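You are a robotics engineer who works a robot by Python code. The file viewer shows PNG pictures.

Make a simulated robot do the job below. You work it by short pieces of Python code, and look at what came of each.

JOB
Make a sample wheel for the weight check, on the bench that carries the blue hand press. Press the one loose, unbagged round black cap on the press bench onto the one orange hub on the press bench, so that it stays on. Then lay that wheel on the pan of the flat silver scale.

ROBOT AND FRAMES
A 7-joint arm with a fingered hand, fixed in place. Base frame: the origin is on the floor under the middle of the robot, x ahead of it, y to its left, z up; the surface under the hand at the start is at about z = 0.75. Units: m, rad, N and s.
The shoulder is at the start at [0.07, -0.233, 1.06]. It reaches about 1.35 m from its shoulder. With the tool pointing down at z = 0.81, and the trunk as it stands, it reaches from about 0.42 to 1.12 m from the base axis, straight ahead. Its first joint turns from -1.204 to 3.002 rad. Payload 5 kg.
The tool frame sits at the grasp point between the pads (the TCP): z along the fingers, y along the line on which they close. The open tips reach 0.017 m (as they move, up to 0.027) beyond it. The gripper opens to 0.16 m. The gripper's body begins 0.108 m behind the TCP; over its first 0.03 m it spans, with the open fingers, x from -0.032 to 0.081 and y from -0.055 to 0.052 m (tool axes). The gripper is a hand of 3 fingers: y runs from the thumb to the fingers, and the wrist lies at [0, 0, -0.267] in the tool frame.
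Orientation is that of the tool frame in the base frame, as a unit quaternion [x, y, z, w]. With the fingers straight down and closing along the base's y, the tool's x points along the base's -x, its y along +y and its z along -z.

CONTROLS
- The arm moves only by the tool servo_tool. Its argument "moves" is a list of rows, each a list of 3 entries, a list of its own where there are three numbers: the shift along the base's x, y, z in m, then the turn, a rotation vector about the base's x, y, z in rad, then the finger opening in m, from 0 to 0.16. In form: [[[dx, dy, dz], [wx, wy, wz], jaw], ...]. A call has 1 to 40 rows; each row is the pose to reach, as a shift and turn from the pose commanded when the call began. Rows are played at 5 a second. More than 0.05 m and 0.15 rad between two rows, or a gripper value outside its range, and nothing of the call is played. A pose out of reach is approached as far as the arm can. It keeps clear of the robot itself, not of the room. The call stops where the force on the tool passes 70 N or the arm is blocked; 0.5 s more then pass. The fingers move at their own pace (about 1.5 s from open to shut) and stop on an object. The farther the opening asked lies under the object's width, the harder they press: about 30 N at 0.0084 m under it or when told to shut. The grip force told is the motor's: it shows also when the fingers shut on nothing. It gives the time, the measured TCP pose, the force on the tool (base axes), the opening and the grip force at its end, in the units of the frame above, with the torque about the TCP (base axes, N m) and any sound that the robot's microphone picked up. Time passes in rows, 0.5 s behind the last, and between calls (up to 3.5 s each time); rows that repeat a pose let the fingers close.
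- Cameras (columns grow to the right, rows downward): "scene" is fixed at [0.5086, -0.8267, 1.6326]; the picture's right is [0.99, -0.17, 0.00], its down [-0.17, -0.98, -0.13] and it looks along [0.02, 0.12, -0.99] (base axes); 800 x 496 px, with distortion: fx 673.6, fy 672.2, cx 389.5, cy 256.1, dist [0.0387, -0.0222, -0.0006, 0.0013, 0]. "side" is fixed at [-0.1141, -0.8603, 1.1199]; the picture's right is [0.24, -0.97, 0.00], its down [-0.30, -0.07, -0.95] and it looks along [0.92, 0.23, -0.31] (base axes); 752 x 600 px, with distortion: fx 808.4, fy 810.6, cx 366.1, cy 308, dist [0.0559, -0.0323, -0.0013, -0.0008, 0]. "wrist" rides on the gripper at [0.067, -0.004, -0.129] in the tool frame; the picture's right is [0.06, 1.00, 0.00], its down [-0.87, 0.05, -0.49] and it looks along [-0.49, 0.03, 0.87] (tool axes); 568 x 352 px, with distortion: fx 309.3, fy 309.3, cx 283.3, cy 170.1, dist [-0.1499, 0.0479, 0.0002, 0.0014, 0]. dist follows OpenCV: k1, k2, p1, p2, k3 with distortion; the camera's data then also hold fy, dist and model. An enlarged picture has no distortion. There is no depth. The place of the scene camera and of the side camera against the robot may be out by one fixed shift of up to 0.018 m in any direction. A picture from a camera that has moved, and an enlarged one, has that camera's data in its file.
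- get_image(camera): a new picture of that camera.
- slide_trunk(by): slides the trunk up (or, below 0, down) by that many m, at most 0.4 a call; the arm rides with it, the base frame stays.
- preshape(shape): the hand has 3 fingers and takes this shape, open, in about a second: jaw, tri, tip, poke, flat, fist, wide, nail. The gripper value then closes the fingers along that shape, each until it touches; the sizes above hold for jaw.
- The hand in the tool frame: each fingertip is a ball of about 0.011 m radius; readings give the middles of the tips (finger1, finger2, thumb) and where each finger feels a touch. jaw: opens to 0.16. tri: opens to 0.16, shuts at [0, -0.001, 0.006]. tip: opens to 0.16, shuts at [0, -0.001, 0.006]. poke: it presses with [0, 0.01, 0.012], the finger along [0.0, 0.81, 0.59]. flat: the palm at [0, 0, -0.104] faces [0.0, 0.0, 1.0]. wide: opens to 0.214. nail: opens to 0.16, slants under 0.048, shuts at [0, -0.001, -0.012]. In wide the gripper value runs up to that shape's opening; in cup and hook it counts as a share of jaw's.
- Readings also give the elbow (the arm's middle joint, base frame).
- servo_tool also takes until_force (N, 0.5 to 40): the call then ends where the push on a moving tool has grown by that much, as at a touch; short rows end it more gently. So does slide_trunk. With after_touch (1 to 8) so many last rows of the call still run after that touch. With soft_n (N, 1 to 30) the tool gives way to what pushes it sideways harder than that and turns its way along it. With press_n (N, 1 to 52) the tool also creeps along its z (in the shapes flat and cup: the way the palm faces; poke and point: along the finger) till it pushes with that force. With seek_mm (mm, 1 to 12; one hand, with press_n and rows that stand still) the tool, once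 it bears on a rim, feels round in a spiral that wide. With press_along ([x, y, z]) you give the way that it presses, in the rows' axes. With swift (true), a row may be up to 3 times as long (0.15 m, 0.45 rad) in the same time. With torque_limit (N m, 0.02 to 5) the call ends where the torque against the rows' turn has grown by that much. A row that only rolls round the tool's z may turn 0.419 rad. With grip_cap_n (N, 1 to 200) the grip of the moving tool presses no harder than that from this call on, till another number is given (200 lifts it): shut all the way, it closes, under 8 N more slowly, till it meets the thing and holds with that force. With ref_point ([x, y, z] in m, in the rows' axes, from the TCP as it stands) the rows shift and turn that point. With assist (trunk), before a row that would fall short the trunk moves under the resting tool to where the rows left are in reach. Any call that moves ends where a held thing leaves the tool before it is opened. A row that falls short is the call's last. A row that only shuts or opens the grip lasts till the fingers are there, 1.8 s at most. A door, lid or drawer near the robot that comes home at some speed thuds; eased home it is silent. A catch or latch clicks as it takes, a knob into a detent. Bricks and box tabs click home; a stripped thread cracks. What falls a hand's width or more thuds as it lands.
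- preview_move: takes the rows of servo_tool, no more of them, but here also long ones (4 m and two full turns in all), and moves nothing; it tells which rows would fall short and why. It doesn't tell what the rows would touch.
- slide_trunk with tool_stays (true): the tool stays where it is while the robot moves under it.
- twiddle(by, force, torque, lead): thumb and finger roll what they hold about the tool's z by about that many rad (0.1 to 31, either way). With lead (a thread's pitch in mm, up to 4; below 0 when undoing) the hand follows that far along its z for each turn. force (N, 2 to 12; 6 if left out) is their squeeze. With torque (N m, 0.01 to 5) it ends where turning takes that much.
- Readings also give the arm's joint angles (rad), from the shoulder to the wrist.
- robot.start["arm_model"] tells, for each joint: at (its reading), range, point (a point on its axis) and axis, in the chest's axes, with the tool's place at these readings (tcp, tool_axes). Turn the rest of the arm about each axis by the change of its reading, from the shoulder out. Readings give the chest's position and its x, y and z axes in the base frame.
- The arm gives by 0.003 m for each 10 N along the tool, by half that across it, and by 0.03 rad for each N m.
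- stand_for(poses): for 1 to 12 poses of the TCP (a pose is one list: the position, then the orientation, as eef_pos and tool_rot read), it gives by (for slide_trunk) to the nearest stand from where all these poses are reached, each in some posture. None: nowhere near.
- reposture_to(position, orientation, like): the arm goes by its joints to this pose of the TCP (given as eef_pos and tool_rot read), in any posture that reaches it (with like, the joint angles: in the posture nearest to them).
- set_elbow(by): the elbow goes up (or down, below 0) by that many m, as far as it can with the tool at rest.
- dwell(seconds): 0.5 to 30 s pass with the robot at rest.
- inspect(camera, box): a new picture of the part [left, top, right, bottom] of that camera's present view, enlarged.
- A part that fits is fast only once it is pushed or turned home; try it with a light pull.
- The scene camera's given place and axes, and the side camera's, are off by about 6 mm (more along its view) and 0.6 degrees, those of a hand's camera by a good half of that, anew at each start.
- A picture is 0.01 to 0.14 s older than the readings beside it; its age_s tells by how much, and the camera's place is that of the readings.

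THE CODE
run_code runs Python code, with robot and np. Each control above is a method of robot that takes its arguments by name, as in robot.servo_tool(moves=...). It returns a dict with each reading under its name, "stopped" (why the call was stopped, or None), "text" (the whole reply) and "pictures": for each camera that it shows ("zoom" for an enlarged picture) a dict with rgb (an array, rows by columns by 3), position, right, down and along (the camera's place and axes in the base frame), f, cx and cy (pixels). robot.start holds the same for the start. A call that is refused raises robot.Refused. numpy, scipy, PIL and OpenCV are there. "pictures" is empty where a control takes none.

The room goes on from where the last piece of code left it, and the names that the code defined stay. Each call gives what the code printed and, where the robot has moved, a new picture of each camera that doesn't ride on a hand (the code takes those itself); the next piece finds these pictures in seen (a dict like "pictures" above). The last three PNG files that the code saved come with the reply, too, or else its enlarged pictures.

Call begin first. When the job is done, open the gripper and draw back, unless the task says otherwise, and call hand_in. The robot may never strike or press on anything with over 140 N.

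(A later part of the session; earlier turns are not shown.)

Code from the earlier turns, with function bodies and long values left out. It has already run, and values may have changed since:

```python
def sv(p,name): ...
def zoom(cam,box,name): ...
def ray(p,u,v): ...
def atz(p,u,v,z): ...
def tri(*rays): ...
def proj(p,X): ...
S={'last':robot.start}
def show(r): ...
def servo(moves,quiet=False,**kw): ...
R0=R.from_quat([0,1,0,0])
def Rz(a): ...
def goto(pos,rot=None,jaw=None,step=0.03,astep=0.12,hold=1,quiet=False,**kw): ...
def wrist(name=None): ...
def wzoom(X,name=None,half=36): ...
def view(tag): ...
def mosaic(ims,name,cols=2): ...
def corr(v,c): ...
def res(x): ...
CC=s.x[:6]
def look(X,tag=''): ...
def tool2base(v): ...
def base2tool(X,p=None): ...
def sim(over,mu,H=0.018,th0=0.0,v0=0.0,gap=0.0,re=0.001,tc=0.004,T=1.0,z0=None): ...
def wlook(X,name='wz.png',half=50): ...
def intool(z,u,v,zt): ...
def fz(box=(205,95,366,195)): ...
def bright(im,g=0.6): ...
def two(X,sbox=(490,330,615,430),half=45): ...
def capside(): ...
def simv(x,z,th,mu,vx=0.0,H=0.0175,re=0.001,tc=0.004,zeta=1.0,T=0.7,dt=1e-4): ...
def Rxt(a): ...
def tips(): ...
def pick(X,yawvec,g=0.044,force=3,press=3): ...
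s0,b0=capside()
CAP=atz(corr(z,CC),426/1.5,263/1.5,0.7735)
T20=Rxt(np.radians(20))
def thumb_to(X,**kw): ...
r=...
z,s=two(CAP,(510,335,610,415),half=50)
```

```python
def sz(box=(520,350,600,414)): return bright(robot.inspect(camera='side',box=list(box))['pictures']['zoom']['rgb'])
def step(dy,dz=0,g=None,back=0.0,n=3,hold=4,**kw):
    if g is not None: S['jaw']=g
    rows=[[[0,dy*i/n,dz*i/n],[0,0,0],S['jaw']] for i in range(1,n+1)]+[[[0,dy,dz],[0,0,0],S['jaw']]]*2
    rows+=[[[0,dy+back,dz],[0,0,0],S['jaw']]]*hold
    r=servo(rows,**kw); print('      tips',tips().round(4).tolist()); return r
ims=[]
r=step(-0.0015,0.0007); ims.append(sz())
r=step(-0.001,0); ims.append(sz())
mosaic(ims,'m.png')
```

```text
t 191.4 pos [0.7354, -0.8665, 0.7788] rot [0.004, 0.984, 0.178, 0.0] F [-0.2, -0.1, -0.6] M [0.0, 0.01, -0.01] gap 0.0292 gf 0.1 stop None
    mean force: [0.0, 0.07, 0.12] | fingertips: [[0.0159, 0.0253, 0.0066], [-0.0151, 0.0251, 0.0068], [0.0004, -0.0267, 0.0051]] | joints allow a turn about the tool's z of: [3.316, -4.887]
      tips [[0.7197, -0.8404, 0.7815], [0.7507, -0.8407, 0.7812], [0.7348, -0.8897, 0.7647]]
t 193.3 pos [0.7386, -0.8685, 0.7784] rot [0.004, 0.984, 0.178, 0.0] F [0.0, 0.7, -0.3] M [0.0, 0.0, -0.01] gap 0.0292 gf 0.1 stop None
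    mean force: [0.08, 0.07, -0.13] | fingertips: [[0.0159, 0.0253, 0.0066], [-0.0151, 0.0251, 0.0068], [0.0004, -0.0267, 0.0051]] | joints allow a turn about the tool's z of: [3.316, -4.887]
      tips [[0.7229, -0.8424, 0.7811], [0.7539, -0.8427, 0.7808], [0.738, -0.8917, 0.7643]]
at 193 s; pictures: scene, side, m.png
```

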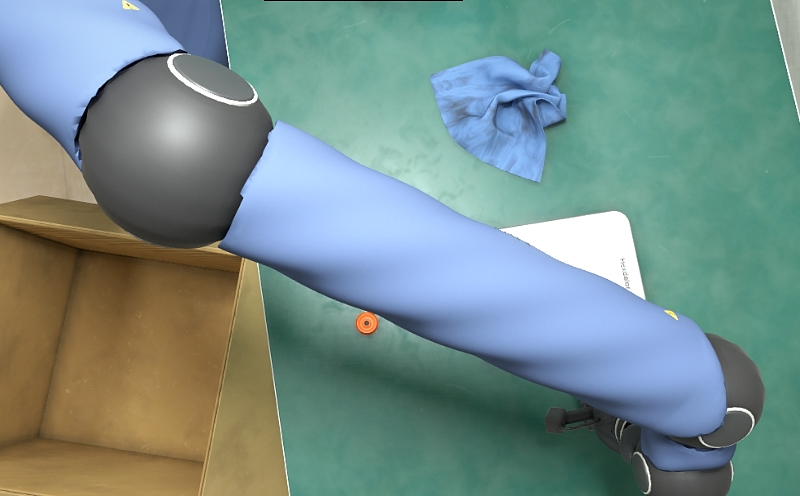

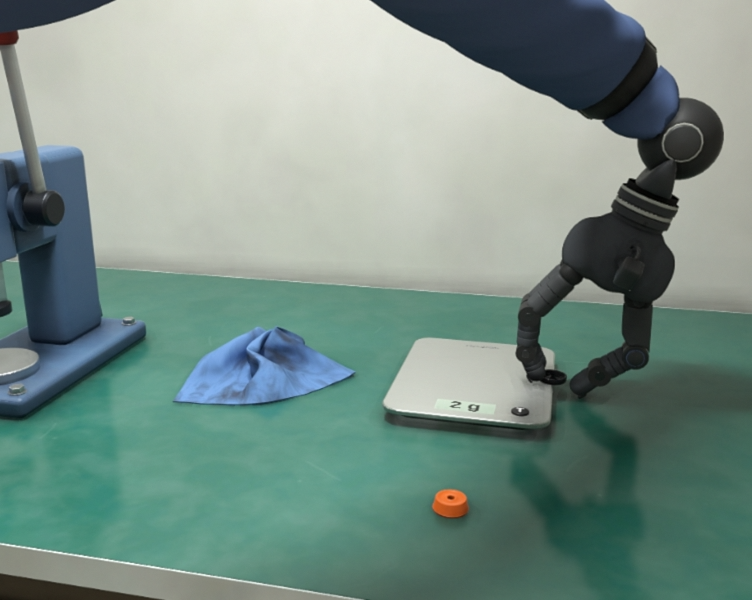

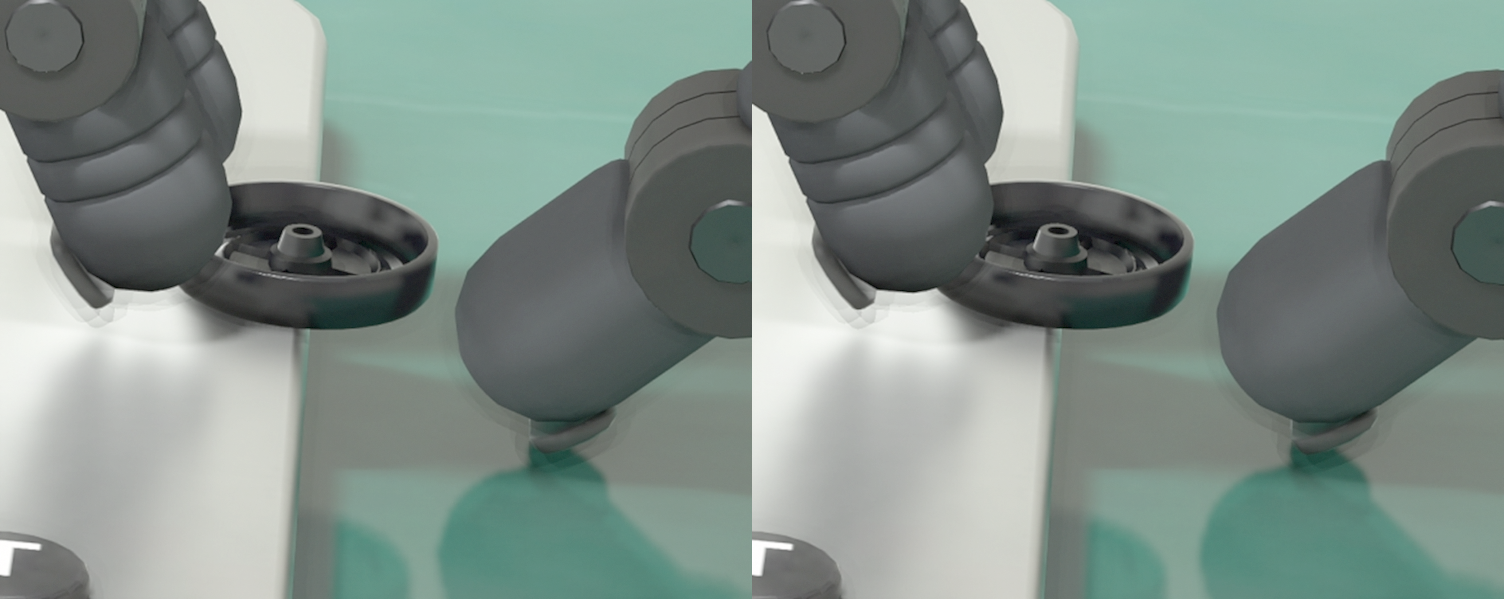

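```python
ims=[]
r=step(-0.0012,-0.0003,back=0.0028,hold=6); ims.append(sz())
mosaic(ims,'m.png',cols=1)
```

```text
t 195.6 pos [0.7365, -0.8679, 0.7787] rot [0.004, 0.984, 0.178, 0.0] F [0.1, -0.9, 0.1] M [0.02, -0.04, 0.03] gap 0.0292 gf 0.0 stop None
    mean force: [0.26, 0.12, 0.3] | fingertips: [[0.0159, 0.0253, 0.0066], [-0.0151, 0.0251, 0.0068], [0.0004, -0.0267, 0.0051]] | touch: [-, [-0.0164, 0.0233, 0.019], -] | joints allow a turn about the tool's z of: [3.316, -4.887]
      tips [[0.7208, -0.8418, 0.7814], [0.7518, -0.8421, 0.7811], [0.7359, -0.8911, 0.7646]]
at 196 s; pictures: scene, side, m.png
```

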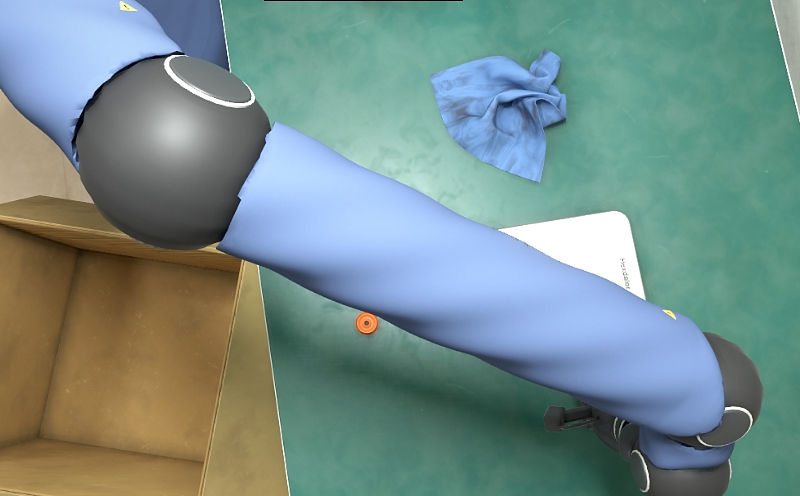

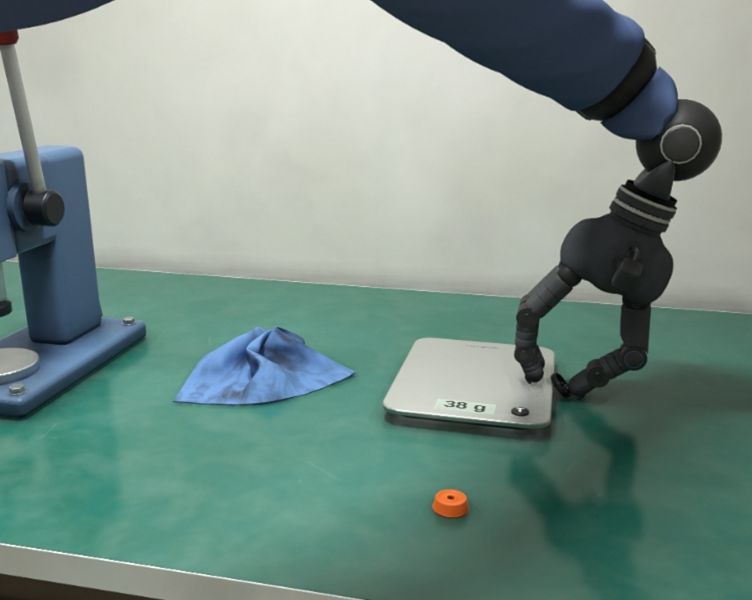

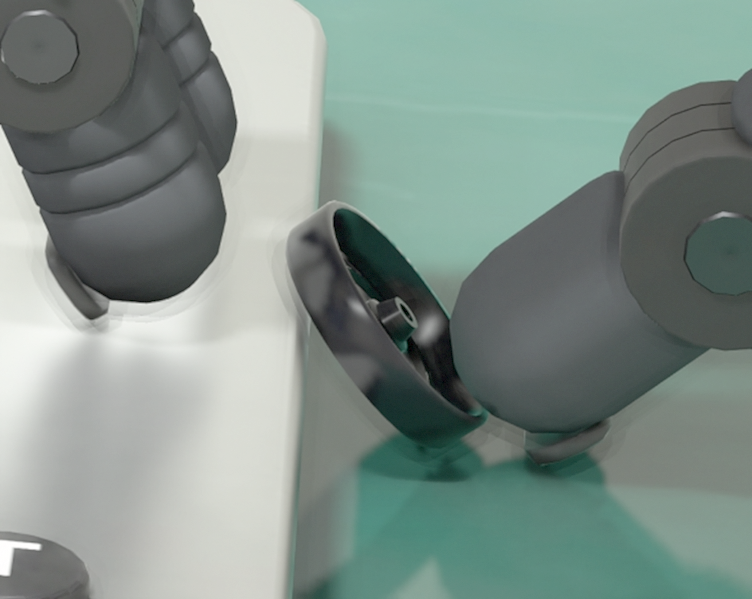

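```python
ims=[]
r=step(0.004,0.0005,n=8,hold=1,until_force=2.0); ims.append(sz())
if not r['stopped']:
    r=step(0.003,0,n=6,hold=1,until_force=1.5); ims.append(sz())
mosaic(ims,'m.png')
```

```text
t 198.0 pos [0.7363, -0.863, 0.7787] rot [0.004, 0.984, 0.178, 0.0] F [0.6, 0.1, -0.5] M [-0.01, 0.01, 0.0] gap 0.029 gf 0.0 stop None
    mean force: [0.12, 0.25, 0.16] | fingertips: [[0.0159, 0.0253, 0.0066], [-0.0151, 0.0251, 0.0068], [0.0004, -0.0267, 0.0051]] | joints allow a turn about the tool's z of: [3.316, -4.887]
      tips [[0.7206, -0.8369, 0.7814], [0.7516, -0.8372, 0.7811], [0.7357, -0.8862, 0.7646]]
t 200.0 pos [0.7377, -0.8597, 0.7792] rot [0.004, 0.984, 0.178, 0.0] F [-0.2, -0.6, -0.6] M [0.0, 0.01, -0.03] gap 0.029 gf 0.0 stop None
    mean force: [0.25, -0.09, 0.24] | fingertips: [[0.0159, 0.0253, 0.0066], [-0.0151, 0.0251, 0.0068], [0.0004, -0.0267, 0.0051]] | joints allow a turn about the tool's z of: [3.316, -4.887]
      tips [[0.722, -0.8336, 0.7819], [0.753, -0.8339, 0.7816], [0.7371, -0.8829, 0.7651]]
at 200 s; pictures: scene, side, m.png
```

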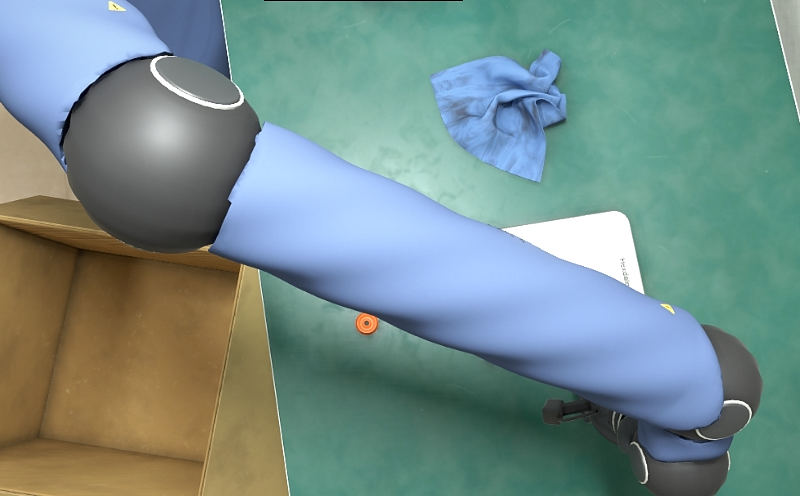

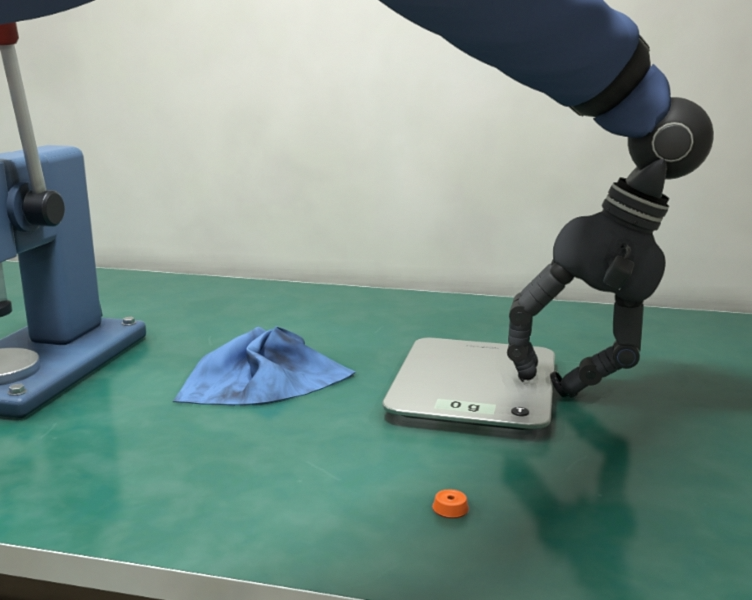

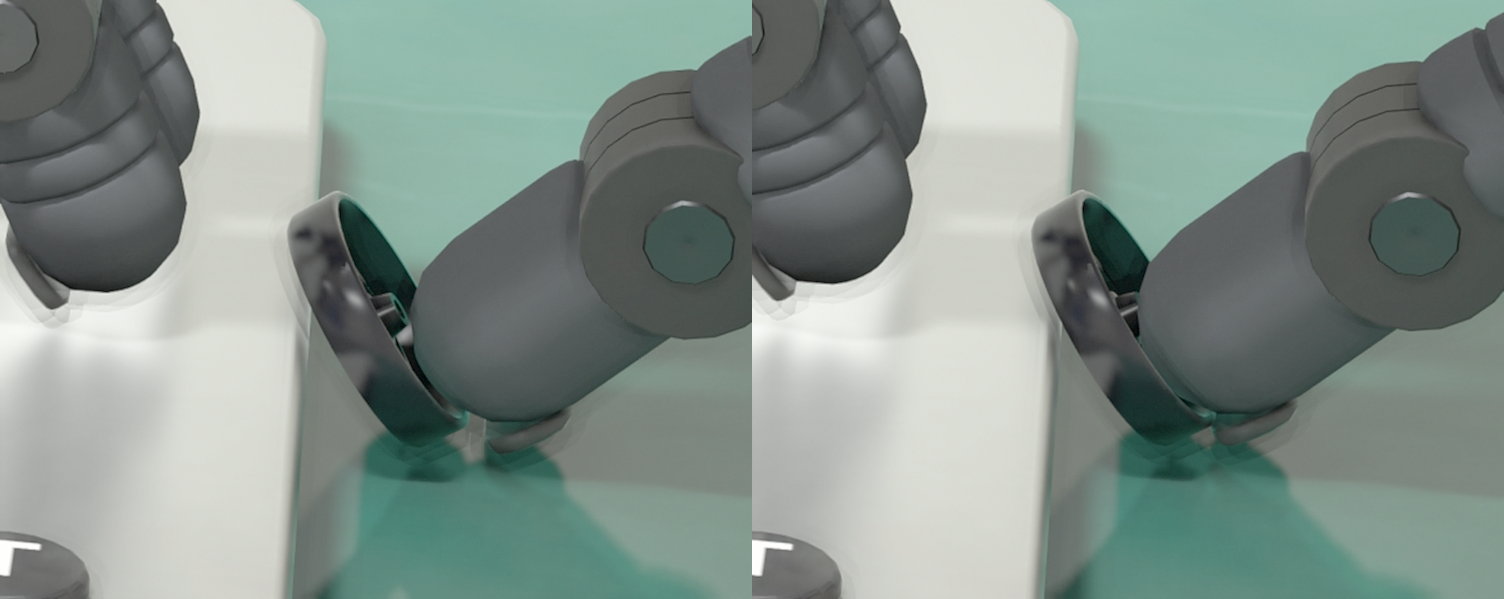

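```python
ims=[]
r=step(0.003,-0.001,n=6,hold=1,until_force=1.5); ims.append(sz())
if not r['stopped']:
    r=step(0.0025,0,n=6,hold=1,until_force=1.2); ims.append(sz())
mosaic(ims,'m.png')
```

```text
t 204.8 pos [0.7357, -0.8597, 0.778] rot [0.004, 0.984, 0.178, 0.0] F [-0.1, 1.1, 0.6] M [0.04, -0.03, 0.01] gap 0.029 gf 0.1 stop stopped in row 4: the force on the tool changed by as much as was asked; the commanded pose now lies on the row's line, as far along as the tool got
    fingertips: [[0.0159, 0.0253, 0.0066], [-0.0151, 0.0251, 0.0068], [0.0004, -0.0267, 0.0051]] | joints allow a turn about the tool's z of: [3.316, -4.887] | stopped in row 4: the force on the tool changed by as much as was asked; the commanded pose now lies on the row's line, as far along as the tool got
      tips [[0.72, -0.8336, 0.7807], [0.751, -0.8339, 0.7804], [0.7351, -0.8829, 0.7639]]
at 205 s; pictures: scene, side, m.png
```

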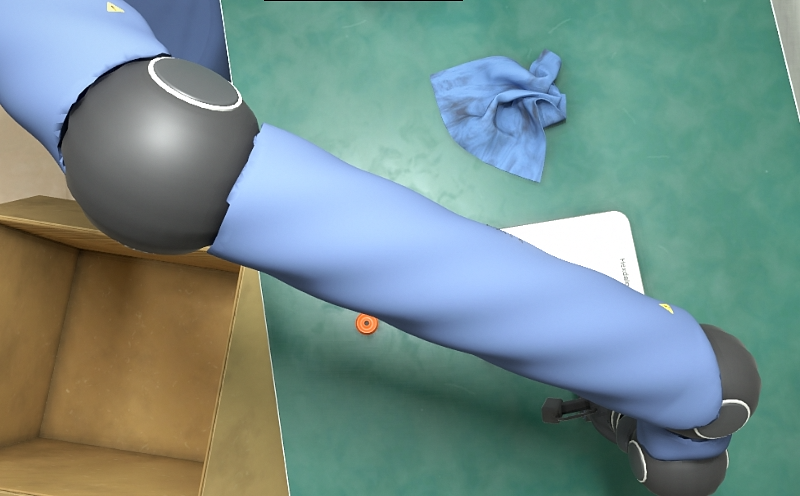

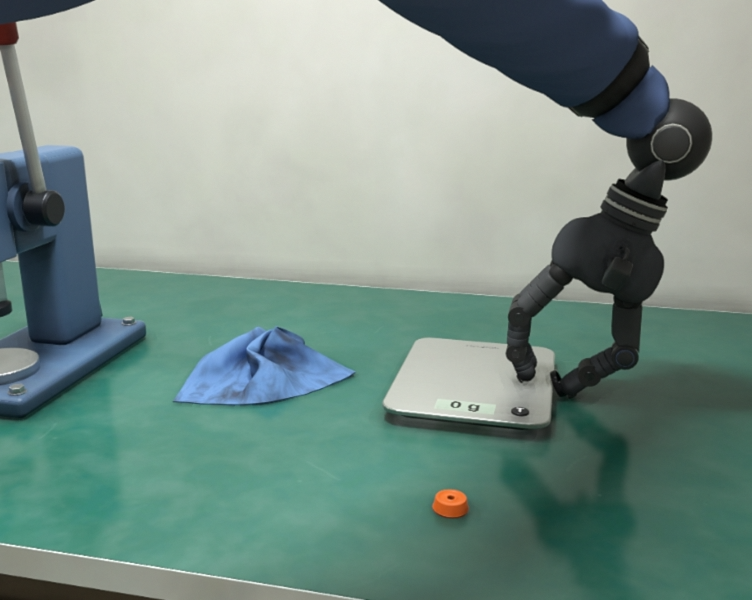

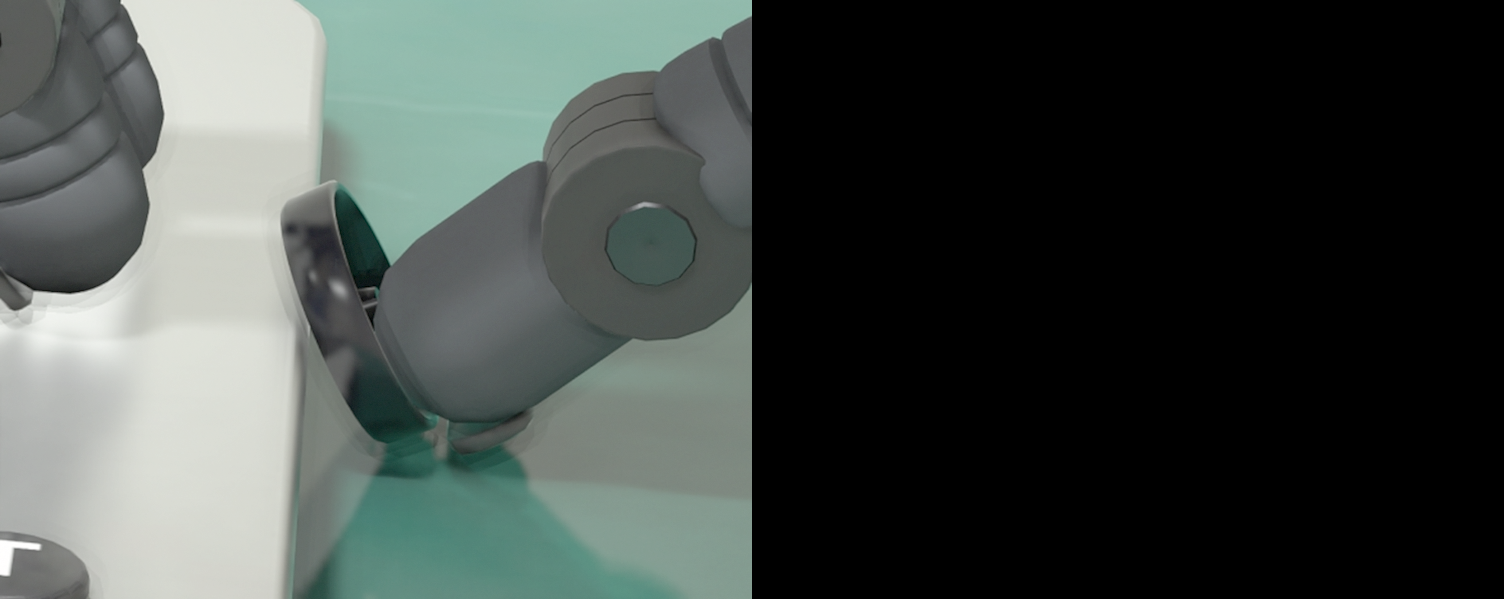

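```python
ims=[]
r=step(0.002,0,n=5,hold=1,until_force=2.5); ims.append(sz())
if not r['stopped']:
    r=step(0.0015,0,n=4,hold=1,until_force=2.5); ims.append(sz())
mosaic(ims,'m.png')
```

```text
t 210.1 pos [0.7362, -0.8563, 0.7777] rot [0.004, 0.984, 0.178, 0.0] F [1.1, 0.1, -0.6] M [0.01, -0.04, -0.01] gap 0.029 gf 0.1 stop None
    mean force: [-0.19, -0.11, 0.21] | fingertips: [[0.0159, 0.0253, 0.0066], [-0.0151, 0.0251, 0.0068], [0.0004, -0.0267, 0.0051]] | joints allow a turn about the tool's z of: [3.316, -4.887]
      tips [[0.7205, -0.8302, 0.7804], [0.7515, -0.8305, 0.7801], [0.7356, -0.8795, 0.7636]]
t 211.7 pos [0.7368, -0.8554, 0.7765] rot [0.004, 0.984, 0.178, 0.0] F [0.2, -2.1, -0.1] M [0.0, -0.03, 0.0] gap 0.029 gf 0.0 stop None
    mean force: [0.1, -0.47, 0.18] | fingertips: [[0.0159, 0.0253, 0.0066], [-0.0151, 0.0251, 0.0068], [0.0004, -0.0267, 0.0051]] | joints allow a turn about the tool's z of: [1.396, -4.887]
      tips [[0.7211, -0.8293, 0.7792], [0.7521, -0.8296, 0.7789], [0.7362, -0.8786, 0.7624]]
at 212 s; pictures: scene, side, m.png
```

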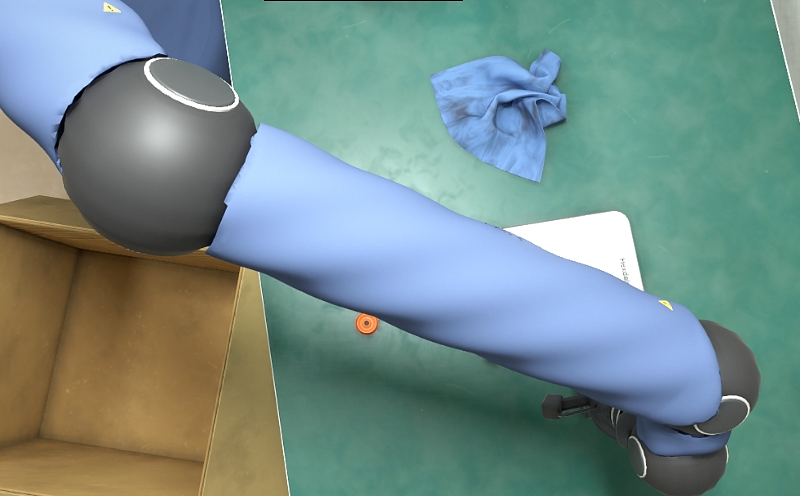

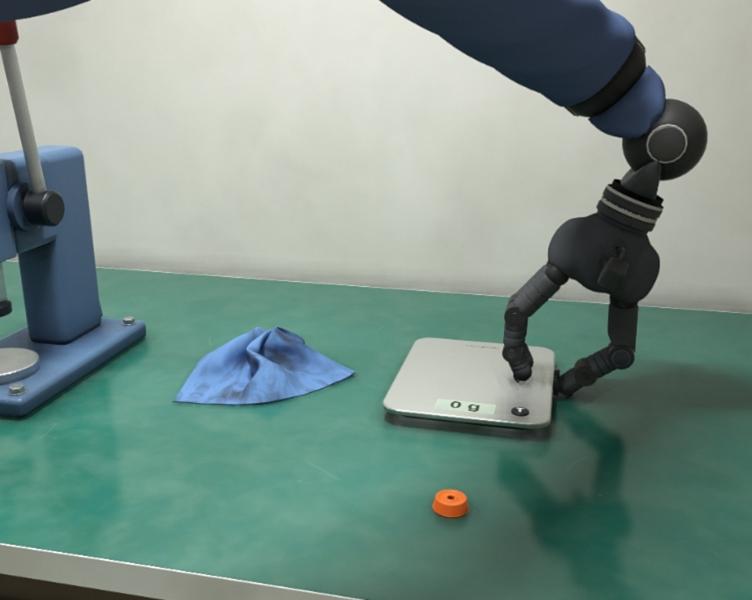

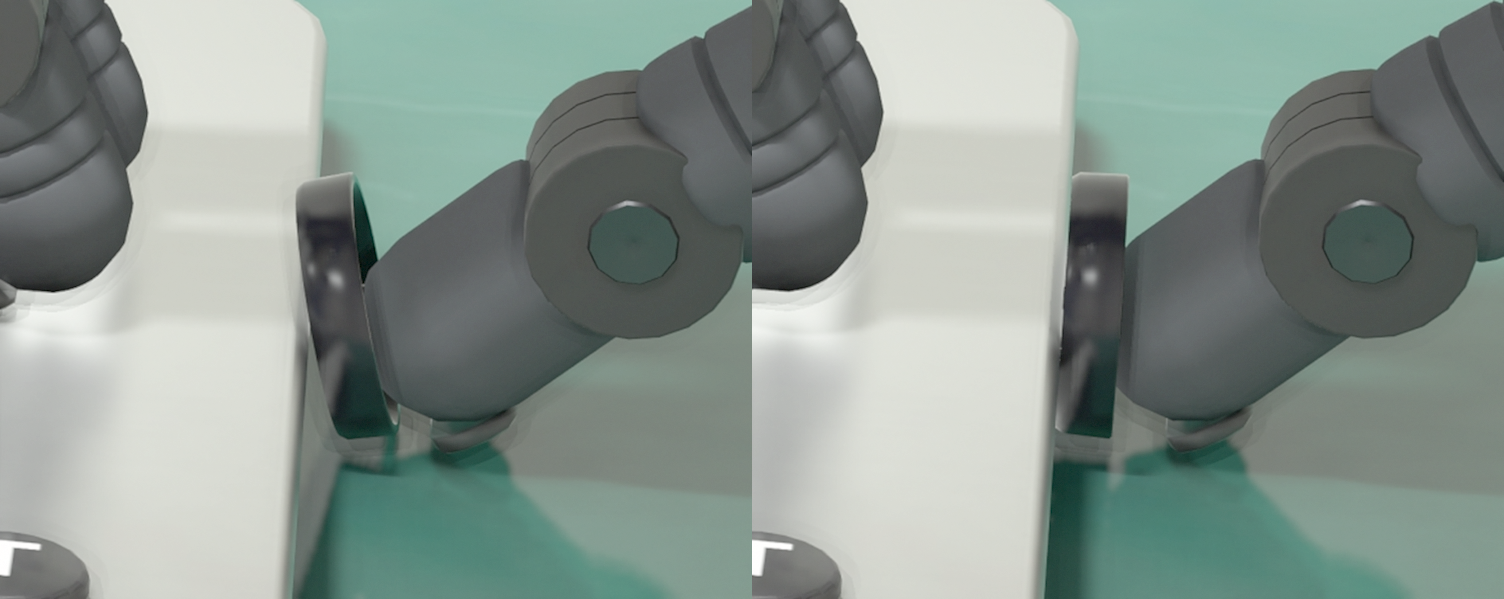

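```python
ims=[]
for k,g in enumerate((0.0245,0.020,0.016,0.012)):
    g0=S['jaw']; dy=-0.0028 if k==0 else -0.0022
    r=servo([[[0,dy,0.0009],[0,0,0],g0]]*3+[[[0,dy,0.0009],[0,0,0],g]]*3,quiet=(k<3)); S['jaw']=g
    if k in(1,3): ims.append(sz())
print(tips().round(4))
mosaic(ims,'m.png')
```

```text
t 218.0 pos [0.7366, -0.864, 0.7803] rot [0.004, 0.984, 0.178, 0.0] F [-0.2, -0.6, -0.5] M [0.01, 0.0, 0.0] gap 0.0132 gf 0.1 stop None
    mean force: [0.33, -0.08, 0.03] | fingertips: [[0.015, 0.0173, 0.0064], [-0.0149, 0.0162, 0.0052], [0.0001, -0.0185, 0.005]] | joints allow a turn about the tool's z of: [3.316, -4.887]
[[ 0.7217 -0.8454  0.7804]
 [ 0.7516 -0.8471  0.7811]
 [ 0.7364 -0.8796  0.7691]]
at 218 s; pictures: scene, side, m.png
```

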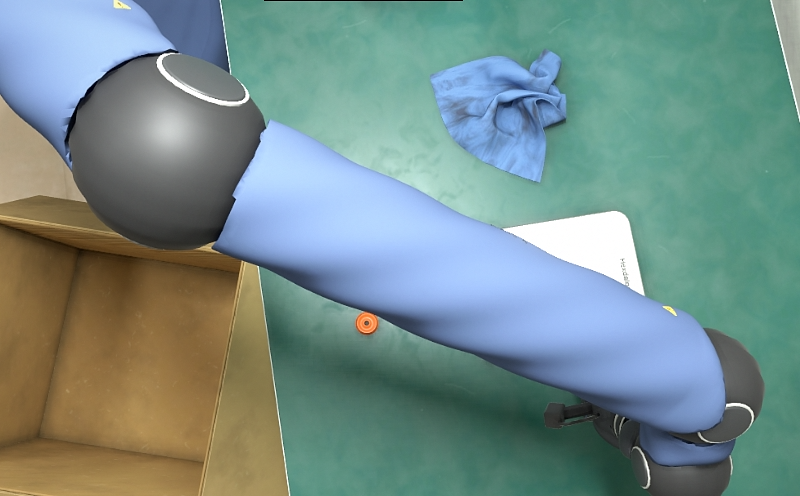

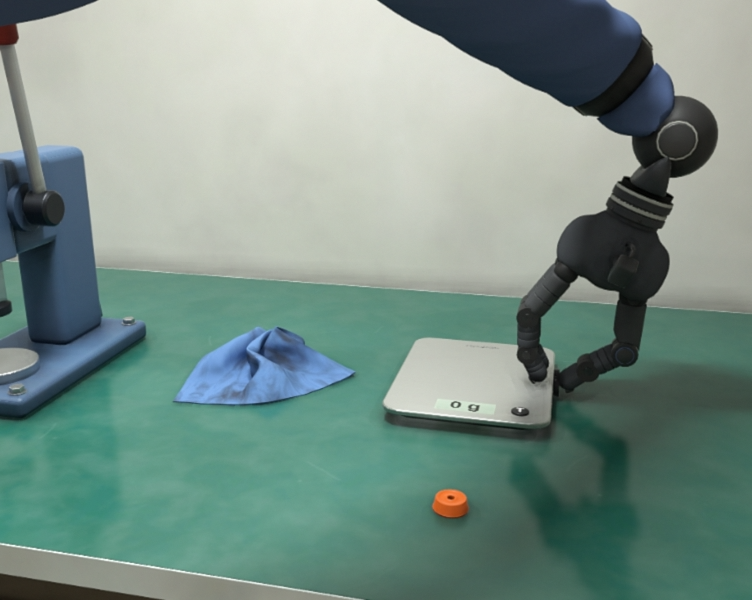

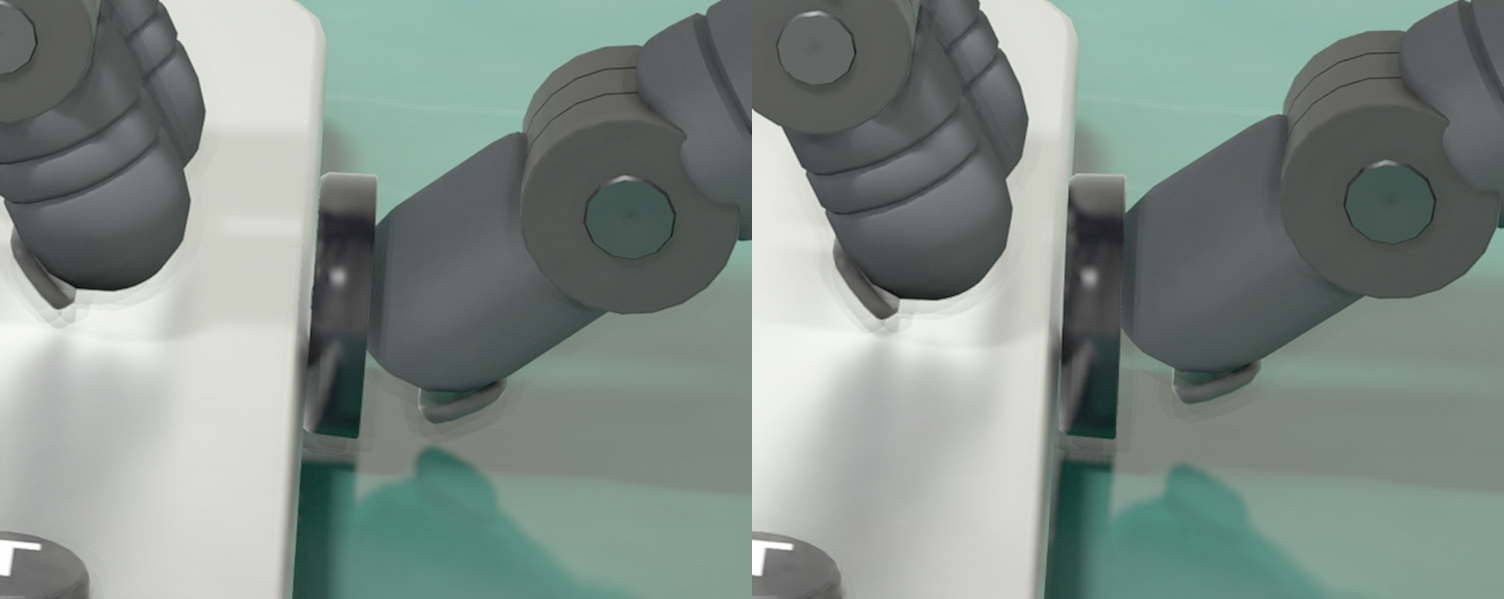

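```python
ims=[]
B=(530,350,610,414)
r=step(-0.012,0.0006,n=12,hold=1,until_force=3); ims.append(sz(B))
if not r['stopped']:
    r=step(-0.008,0,n=8,hold=2,until_force=3); ims.append(sz(B))
mosaic(ims,'m.png')
```

```text
t 221.2 pos [0.7365, -0.8766, 0.782] rot [0.004, 0.984, 0.178, 0.0] F [0.0, 0.0, 0.0] M [-0.01, -0.01, -0.01] gap 0.0133 gf 0.1 stop None
    mean force: [-0.09, -0.05, -0.26] | fingertips: [[0.015, 0.0173, 0.0064], [-0.0147, 0.0167, 0.006], [0.0001, -0.0185, 0.005]] | joints allow a turn about the tool's z of: [3.316, -4.887]
      tips [[0.7216, -0.858, 0.7821], [0.7513, -0.859, 0.7822], [0.7363, -0.8922, 0.7708]]
t 223.8 pos [0.7362, -0.8843, 0.7822] rot [0.004, 0.984, 0.178, 0.0] F [-0.3, 0.3, -0.3] M [-0.02, 0.04, 0.02] gap 0.0133 gf 0.1 stop None
    mean force: [-0.03, 0.07, 0.14] | fingertips: [[0.015, 0.0173, 0.0064], [-0.0147, 0.0167, 0.006], [0.0001, -0.0185, 0.005]] | joints allow a turn about the tool's z of: [3.316, -4.712]
      tips [[0.7213, -0.8657, 0.7823], [0.751, -0.8667, 0.7824], [0.736, -0.8999, 0.771]]
at 224 s; pictures: scene, side, m.png
```

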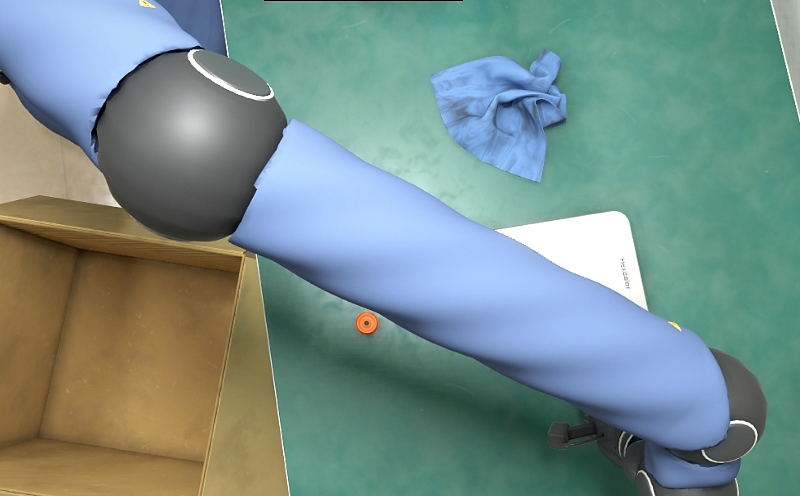

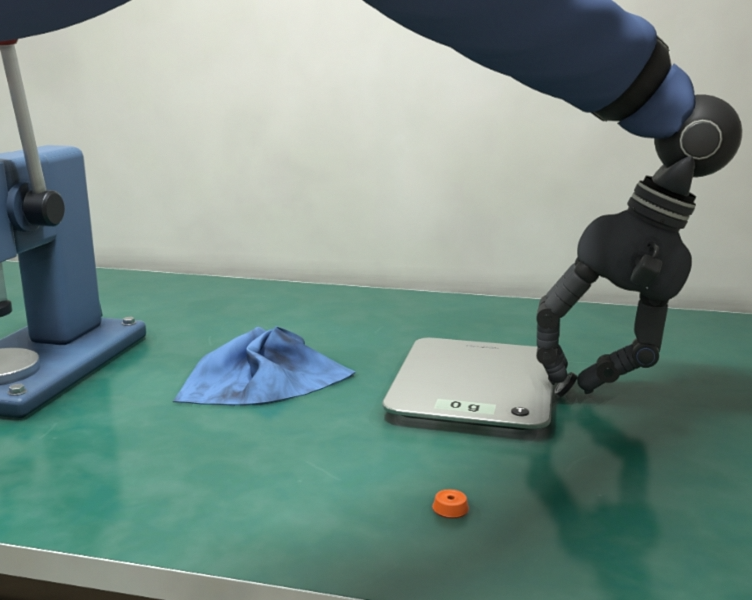

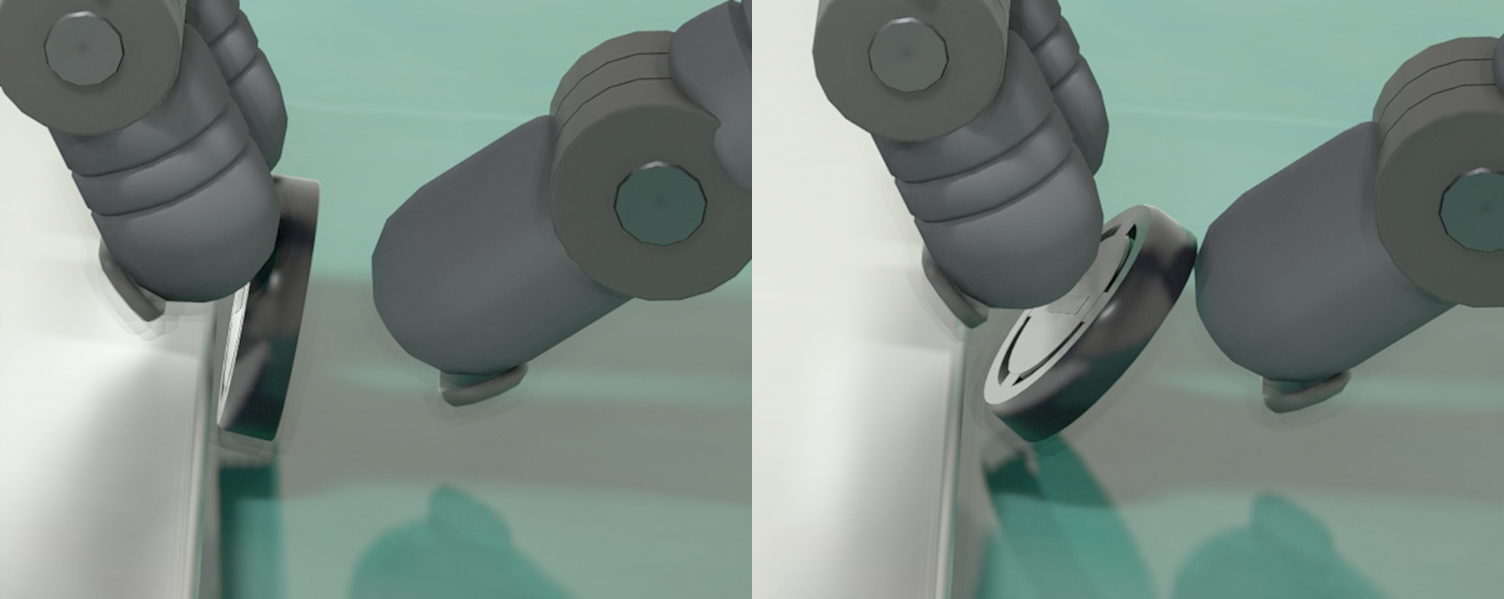

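```python
ims=[]
B=(535,350,615,414)
r=step(-0.006,-0.002,n=8,hold=2,until_force=3); ims.append(sz(B))
r=step(-0.010,0,n=10,hold=4,until_force=3); ims.append(sz(B))
mosaic(ims,'m.png')
```

```text
t 226.4 pos [0.7371, -0.8912, 0.7798] rot [0.004, 0.984, 0.178, 0.0] F [0.2, 0.3, -0.4] M [0.04, 0.01, 0.0] gap 0.0133 gf 0.1 stop None
    mean force: [-0.09, 0.1, -0.2] | fingertips: [[0.015, 0.0173, 0.0064], [-0.0147, 0.0167, 0.006], [0.0001, -0.0185, 0.005]] | joints allow a turn about the tool's z of: [3.142, -4.712]
      tips [[0.7222, -0.8726, 0.7799], [0.7519, -0.8736, 0.78], [0.7369, -0.9068, 0.7686]]
t 229.8 pos [0.7356, -0.8992, 0.7794] rot [0.004, 0.984, 0.178, 0.0] F [0.6, -0.4, 0.5] M [0.01, 0.0, -0.01] gap 0.0133 gf 0.0 stop None
    mean force: [0.2, -0.04, 0.0] | fingertips: [[0.015, 0.0173, 0.0064], [-0.0147, 0.0167, 0.006], [0.0001, -0.0185, 0.005]] | joints allow a turn about the tool's z of: [3.142, -4.712]
      tips [[0.7207, -0.8806, 0.7795], [0.7504, -0.8816, 0.7796], [0.7354, -0.9148, 0.7682]]
at 230 s; pictures: scene, side, m.png
```

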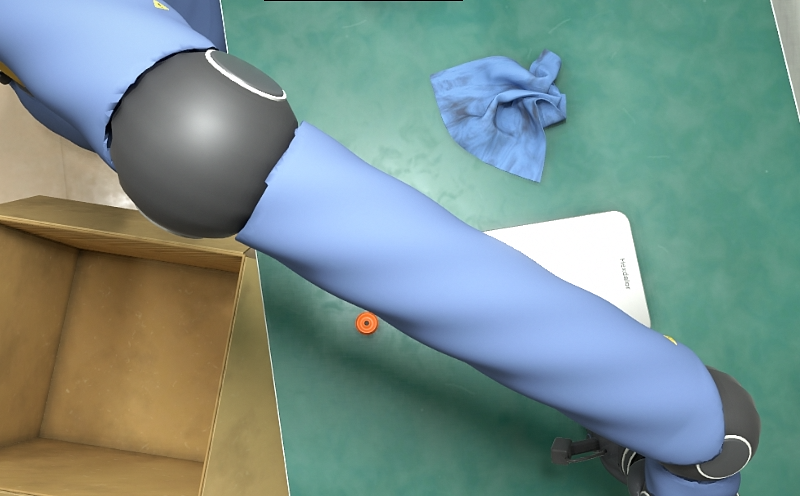

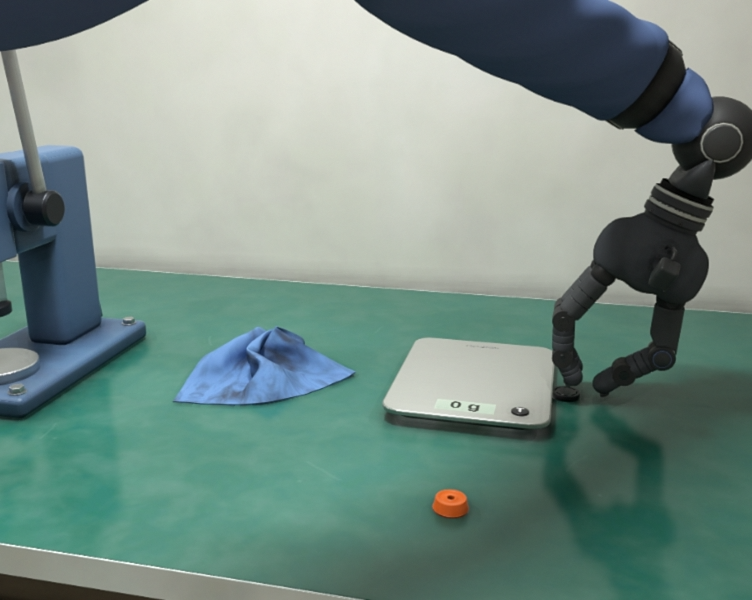

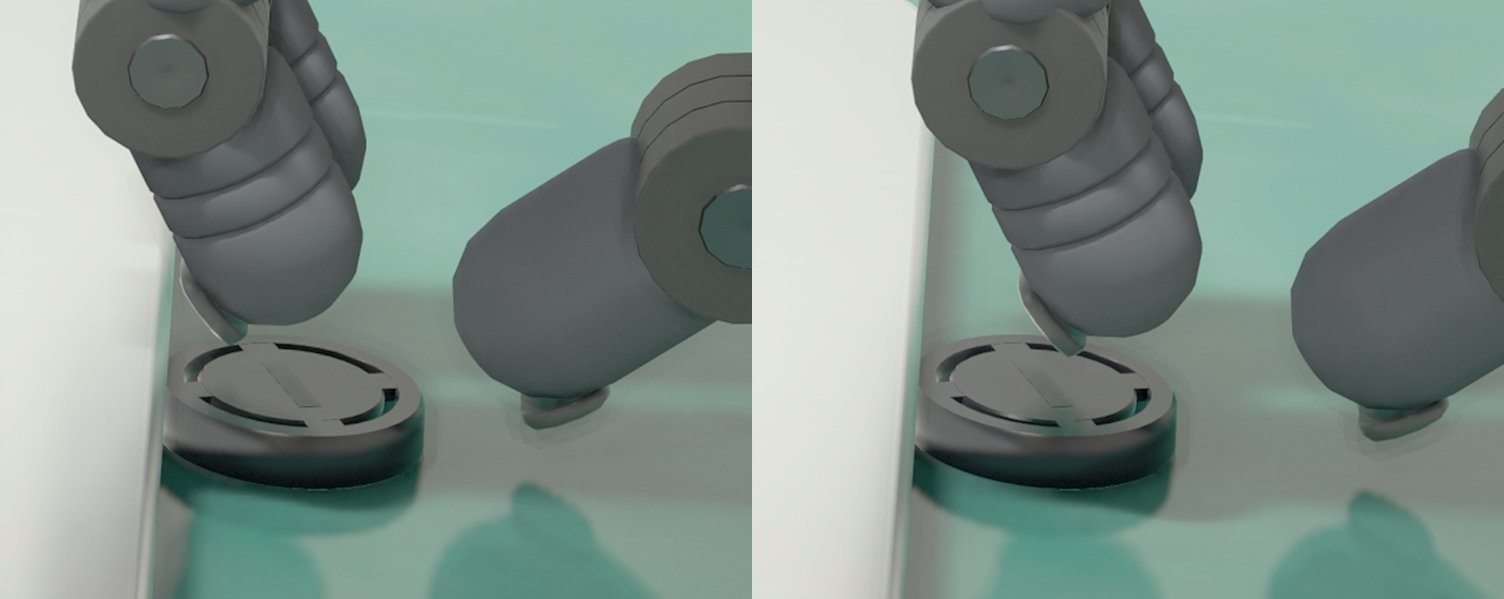

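```python
r=servo([[[0,0,0.008*i],[0,0,0],S['jaw']] for i in range(1,4)])
r=servo([[[0,0,0],[0,0,0],0.04]]*3); S['jaw']=0.04
r=thumb_to([0.737,-0.879,0.795],step=0.008,hold=2)
z,s=two(np.array([0.737,-0.877,0.7565]),(520,335,620,415),half=50)
```

```text
t 230.9 pos [0.7367, -0.899, 0.8046] rot [0.004, 0.984, 0.178, 0.0] F [-0.8, -0.1, 0.3] M [-0.01, -0.02, -0.01] gap 0.0133 gf 0.2 stop None
    fingertips: [[0.015, 0.0173, 0.0064], [-0.0147, 0.0167, 0.006], [0.0001, -0.0185, 0.005]] | joints allow a turn about the tool's z of: [3.142, -4.712]
t 232.0 pos [0.7368, -0.899, 0.8045] rot [0.004, 0.984, 0.178, 0.0] F [-0.5, 0.0, 0.7] M [-0.04, 0.02, -0.01] gap 0.0406 gf 0.0 stop None
    mean force: [-0.11, 0.27, 0.01] | fingertips: [[0.0154, 0.0298, 0.0049], [-0.0157, 0.0293, 0.0055], [0.0001, -0.031, 0.0038]] | joints allow a turn about the tool's z of: [3.142, -4.712]
t 233.7 pos [0.7379, -0.8515, 0.8101] rot [0.0, 0.985, 0.172, 0.001] F [0.6, -0.1, -0.7] M [-0.02, 0.01, -0.01] gap 0.0405 gf 0.0 stop None
    mean force: [0.15, 0.34, -0.14] | fingertips: [[0.0154, 0.0298, 0.0049], [-0.0157, 0.0293, 0.0055], [0.0001, -0.031, 0.0038]] | joints allow a turn about the tool's z of: [3.316, -4.887]
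at 234 s; pictures: scene, side, m.png
```

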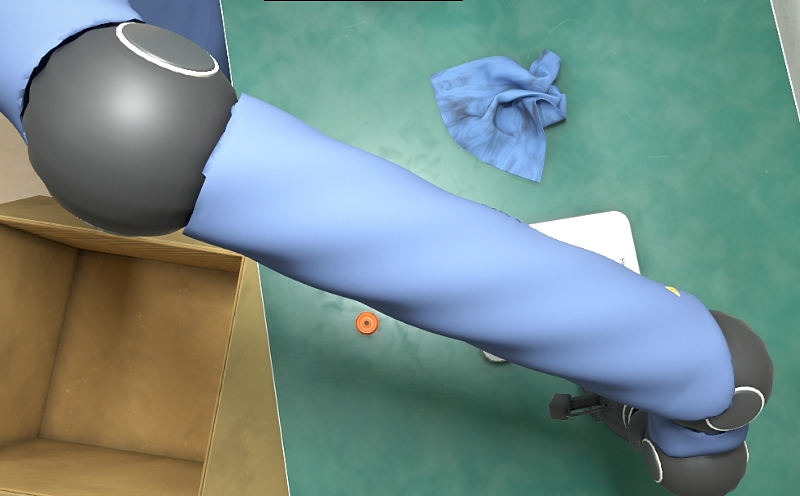

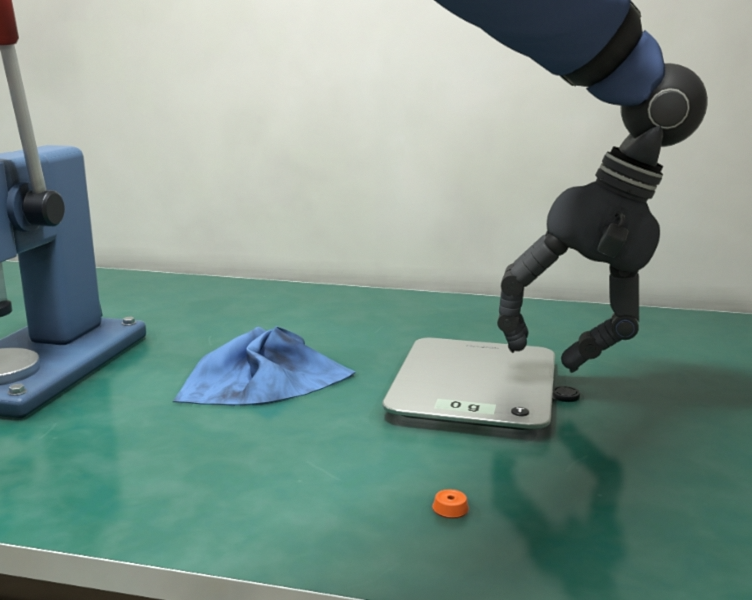

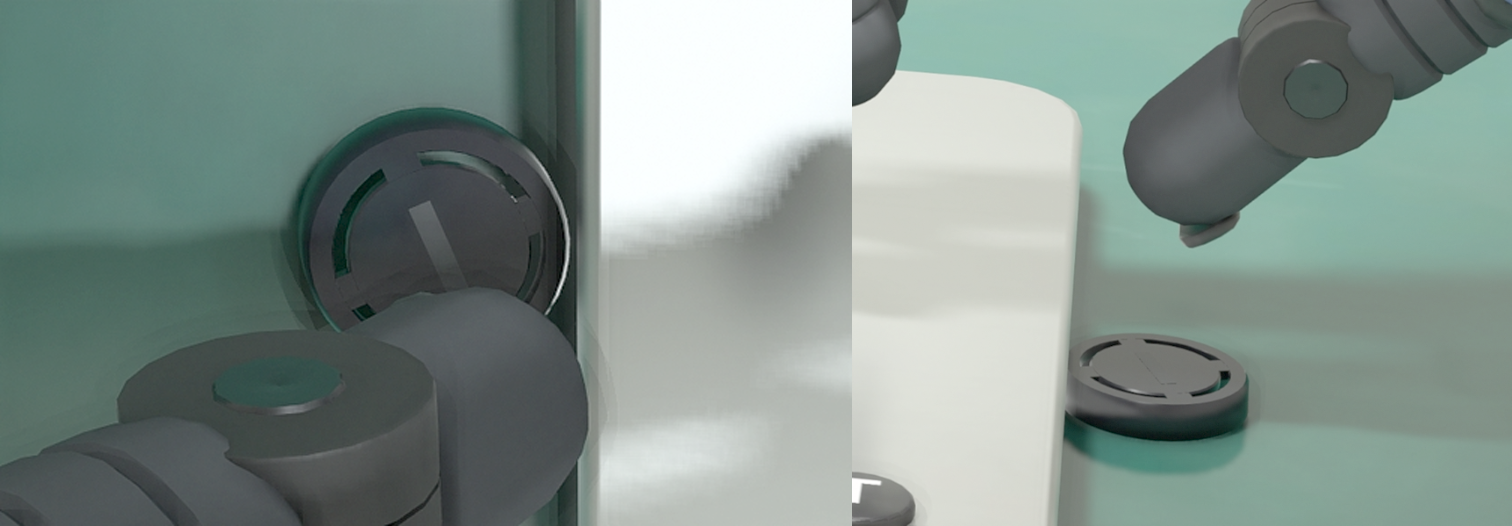

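```python
CAP=atz(corr(z,CC),440/1.5,252/1.5,0.7565); print(CAP,tips()[2])
dx=CAP[0]-tips()[2][0]
r=servo([[[dx,0.0045,-0.004*i],[0,0,0],0.04] for i in range(1,5)]+[[[dx,0.0045,-0.016-0.001*i],[0,0,0],0.04] for i in range(1,14)],until_force=2.5)
ims=[sz((535,350,615,414))]
r=servo([[[0,0,-0.0005],[0,0,0],0.04]]*2+[[[0,-0.001*i,-0.0005],[0,0,0],0.04] for i in range(1,9)])
ims.append(sz((535,350,615,414))); mosaic(ims,'m.png')
```

```text
[ 0.73552296 -0.87608794  0.7565    ] [ 0.73781815 -0.87937757  0.79601866]
t 237.2 pos [0.7351, -0.8484, 0.7856] rot [0.0, 0.985, 0.172, 0.002] F [0.1, 1.1, 2.2] M [-0.02, 0.0, 0.02] gap 0.0388 gf 0.1 stop stopped in row 15: the force on the tool changed by as much as was asked; the commanded pose now lies on the row's line, as far along as the tool got
    fingertips: [[0.0154, 0.0298, 0.0049], [-0.0157, 0.0293, 0.0055], [0.0002, -0.0311, 0.0049]] | touch: [-, -, [0.0022, -0.0344, 0.0192]] | joints allow a turn about the tool's z of: [3.316, -4.887] | stopped in row 15: the force on the tool changed by as much as was asked; the commanded pose now lies on the row's line, as far along as the tool got
t 239.7 pos [0.7345, -0.854, 0.7865] rot [0.0, 0.985, 0.172, 0.002] F [-0.4, 0.7, 3.3] M [-0.08, 0.01, -0.04] gap 0.04 gf 0.0 stop None
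    fingertips: [[0.0154, 0.0298, 0.0049], [-0.0157, 0.0293, 0.0055], [-0.0001, -0.032, 0.0051]] | touch: [-, -, [0.0018, -0.0348, 0.0181]] | joints allow a turn about the tool's z of: [3.316, -4.887]
at 240 s; pictures: scene, side, m.png
```

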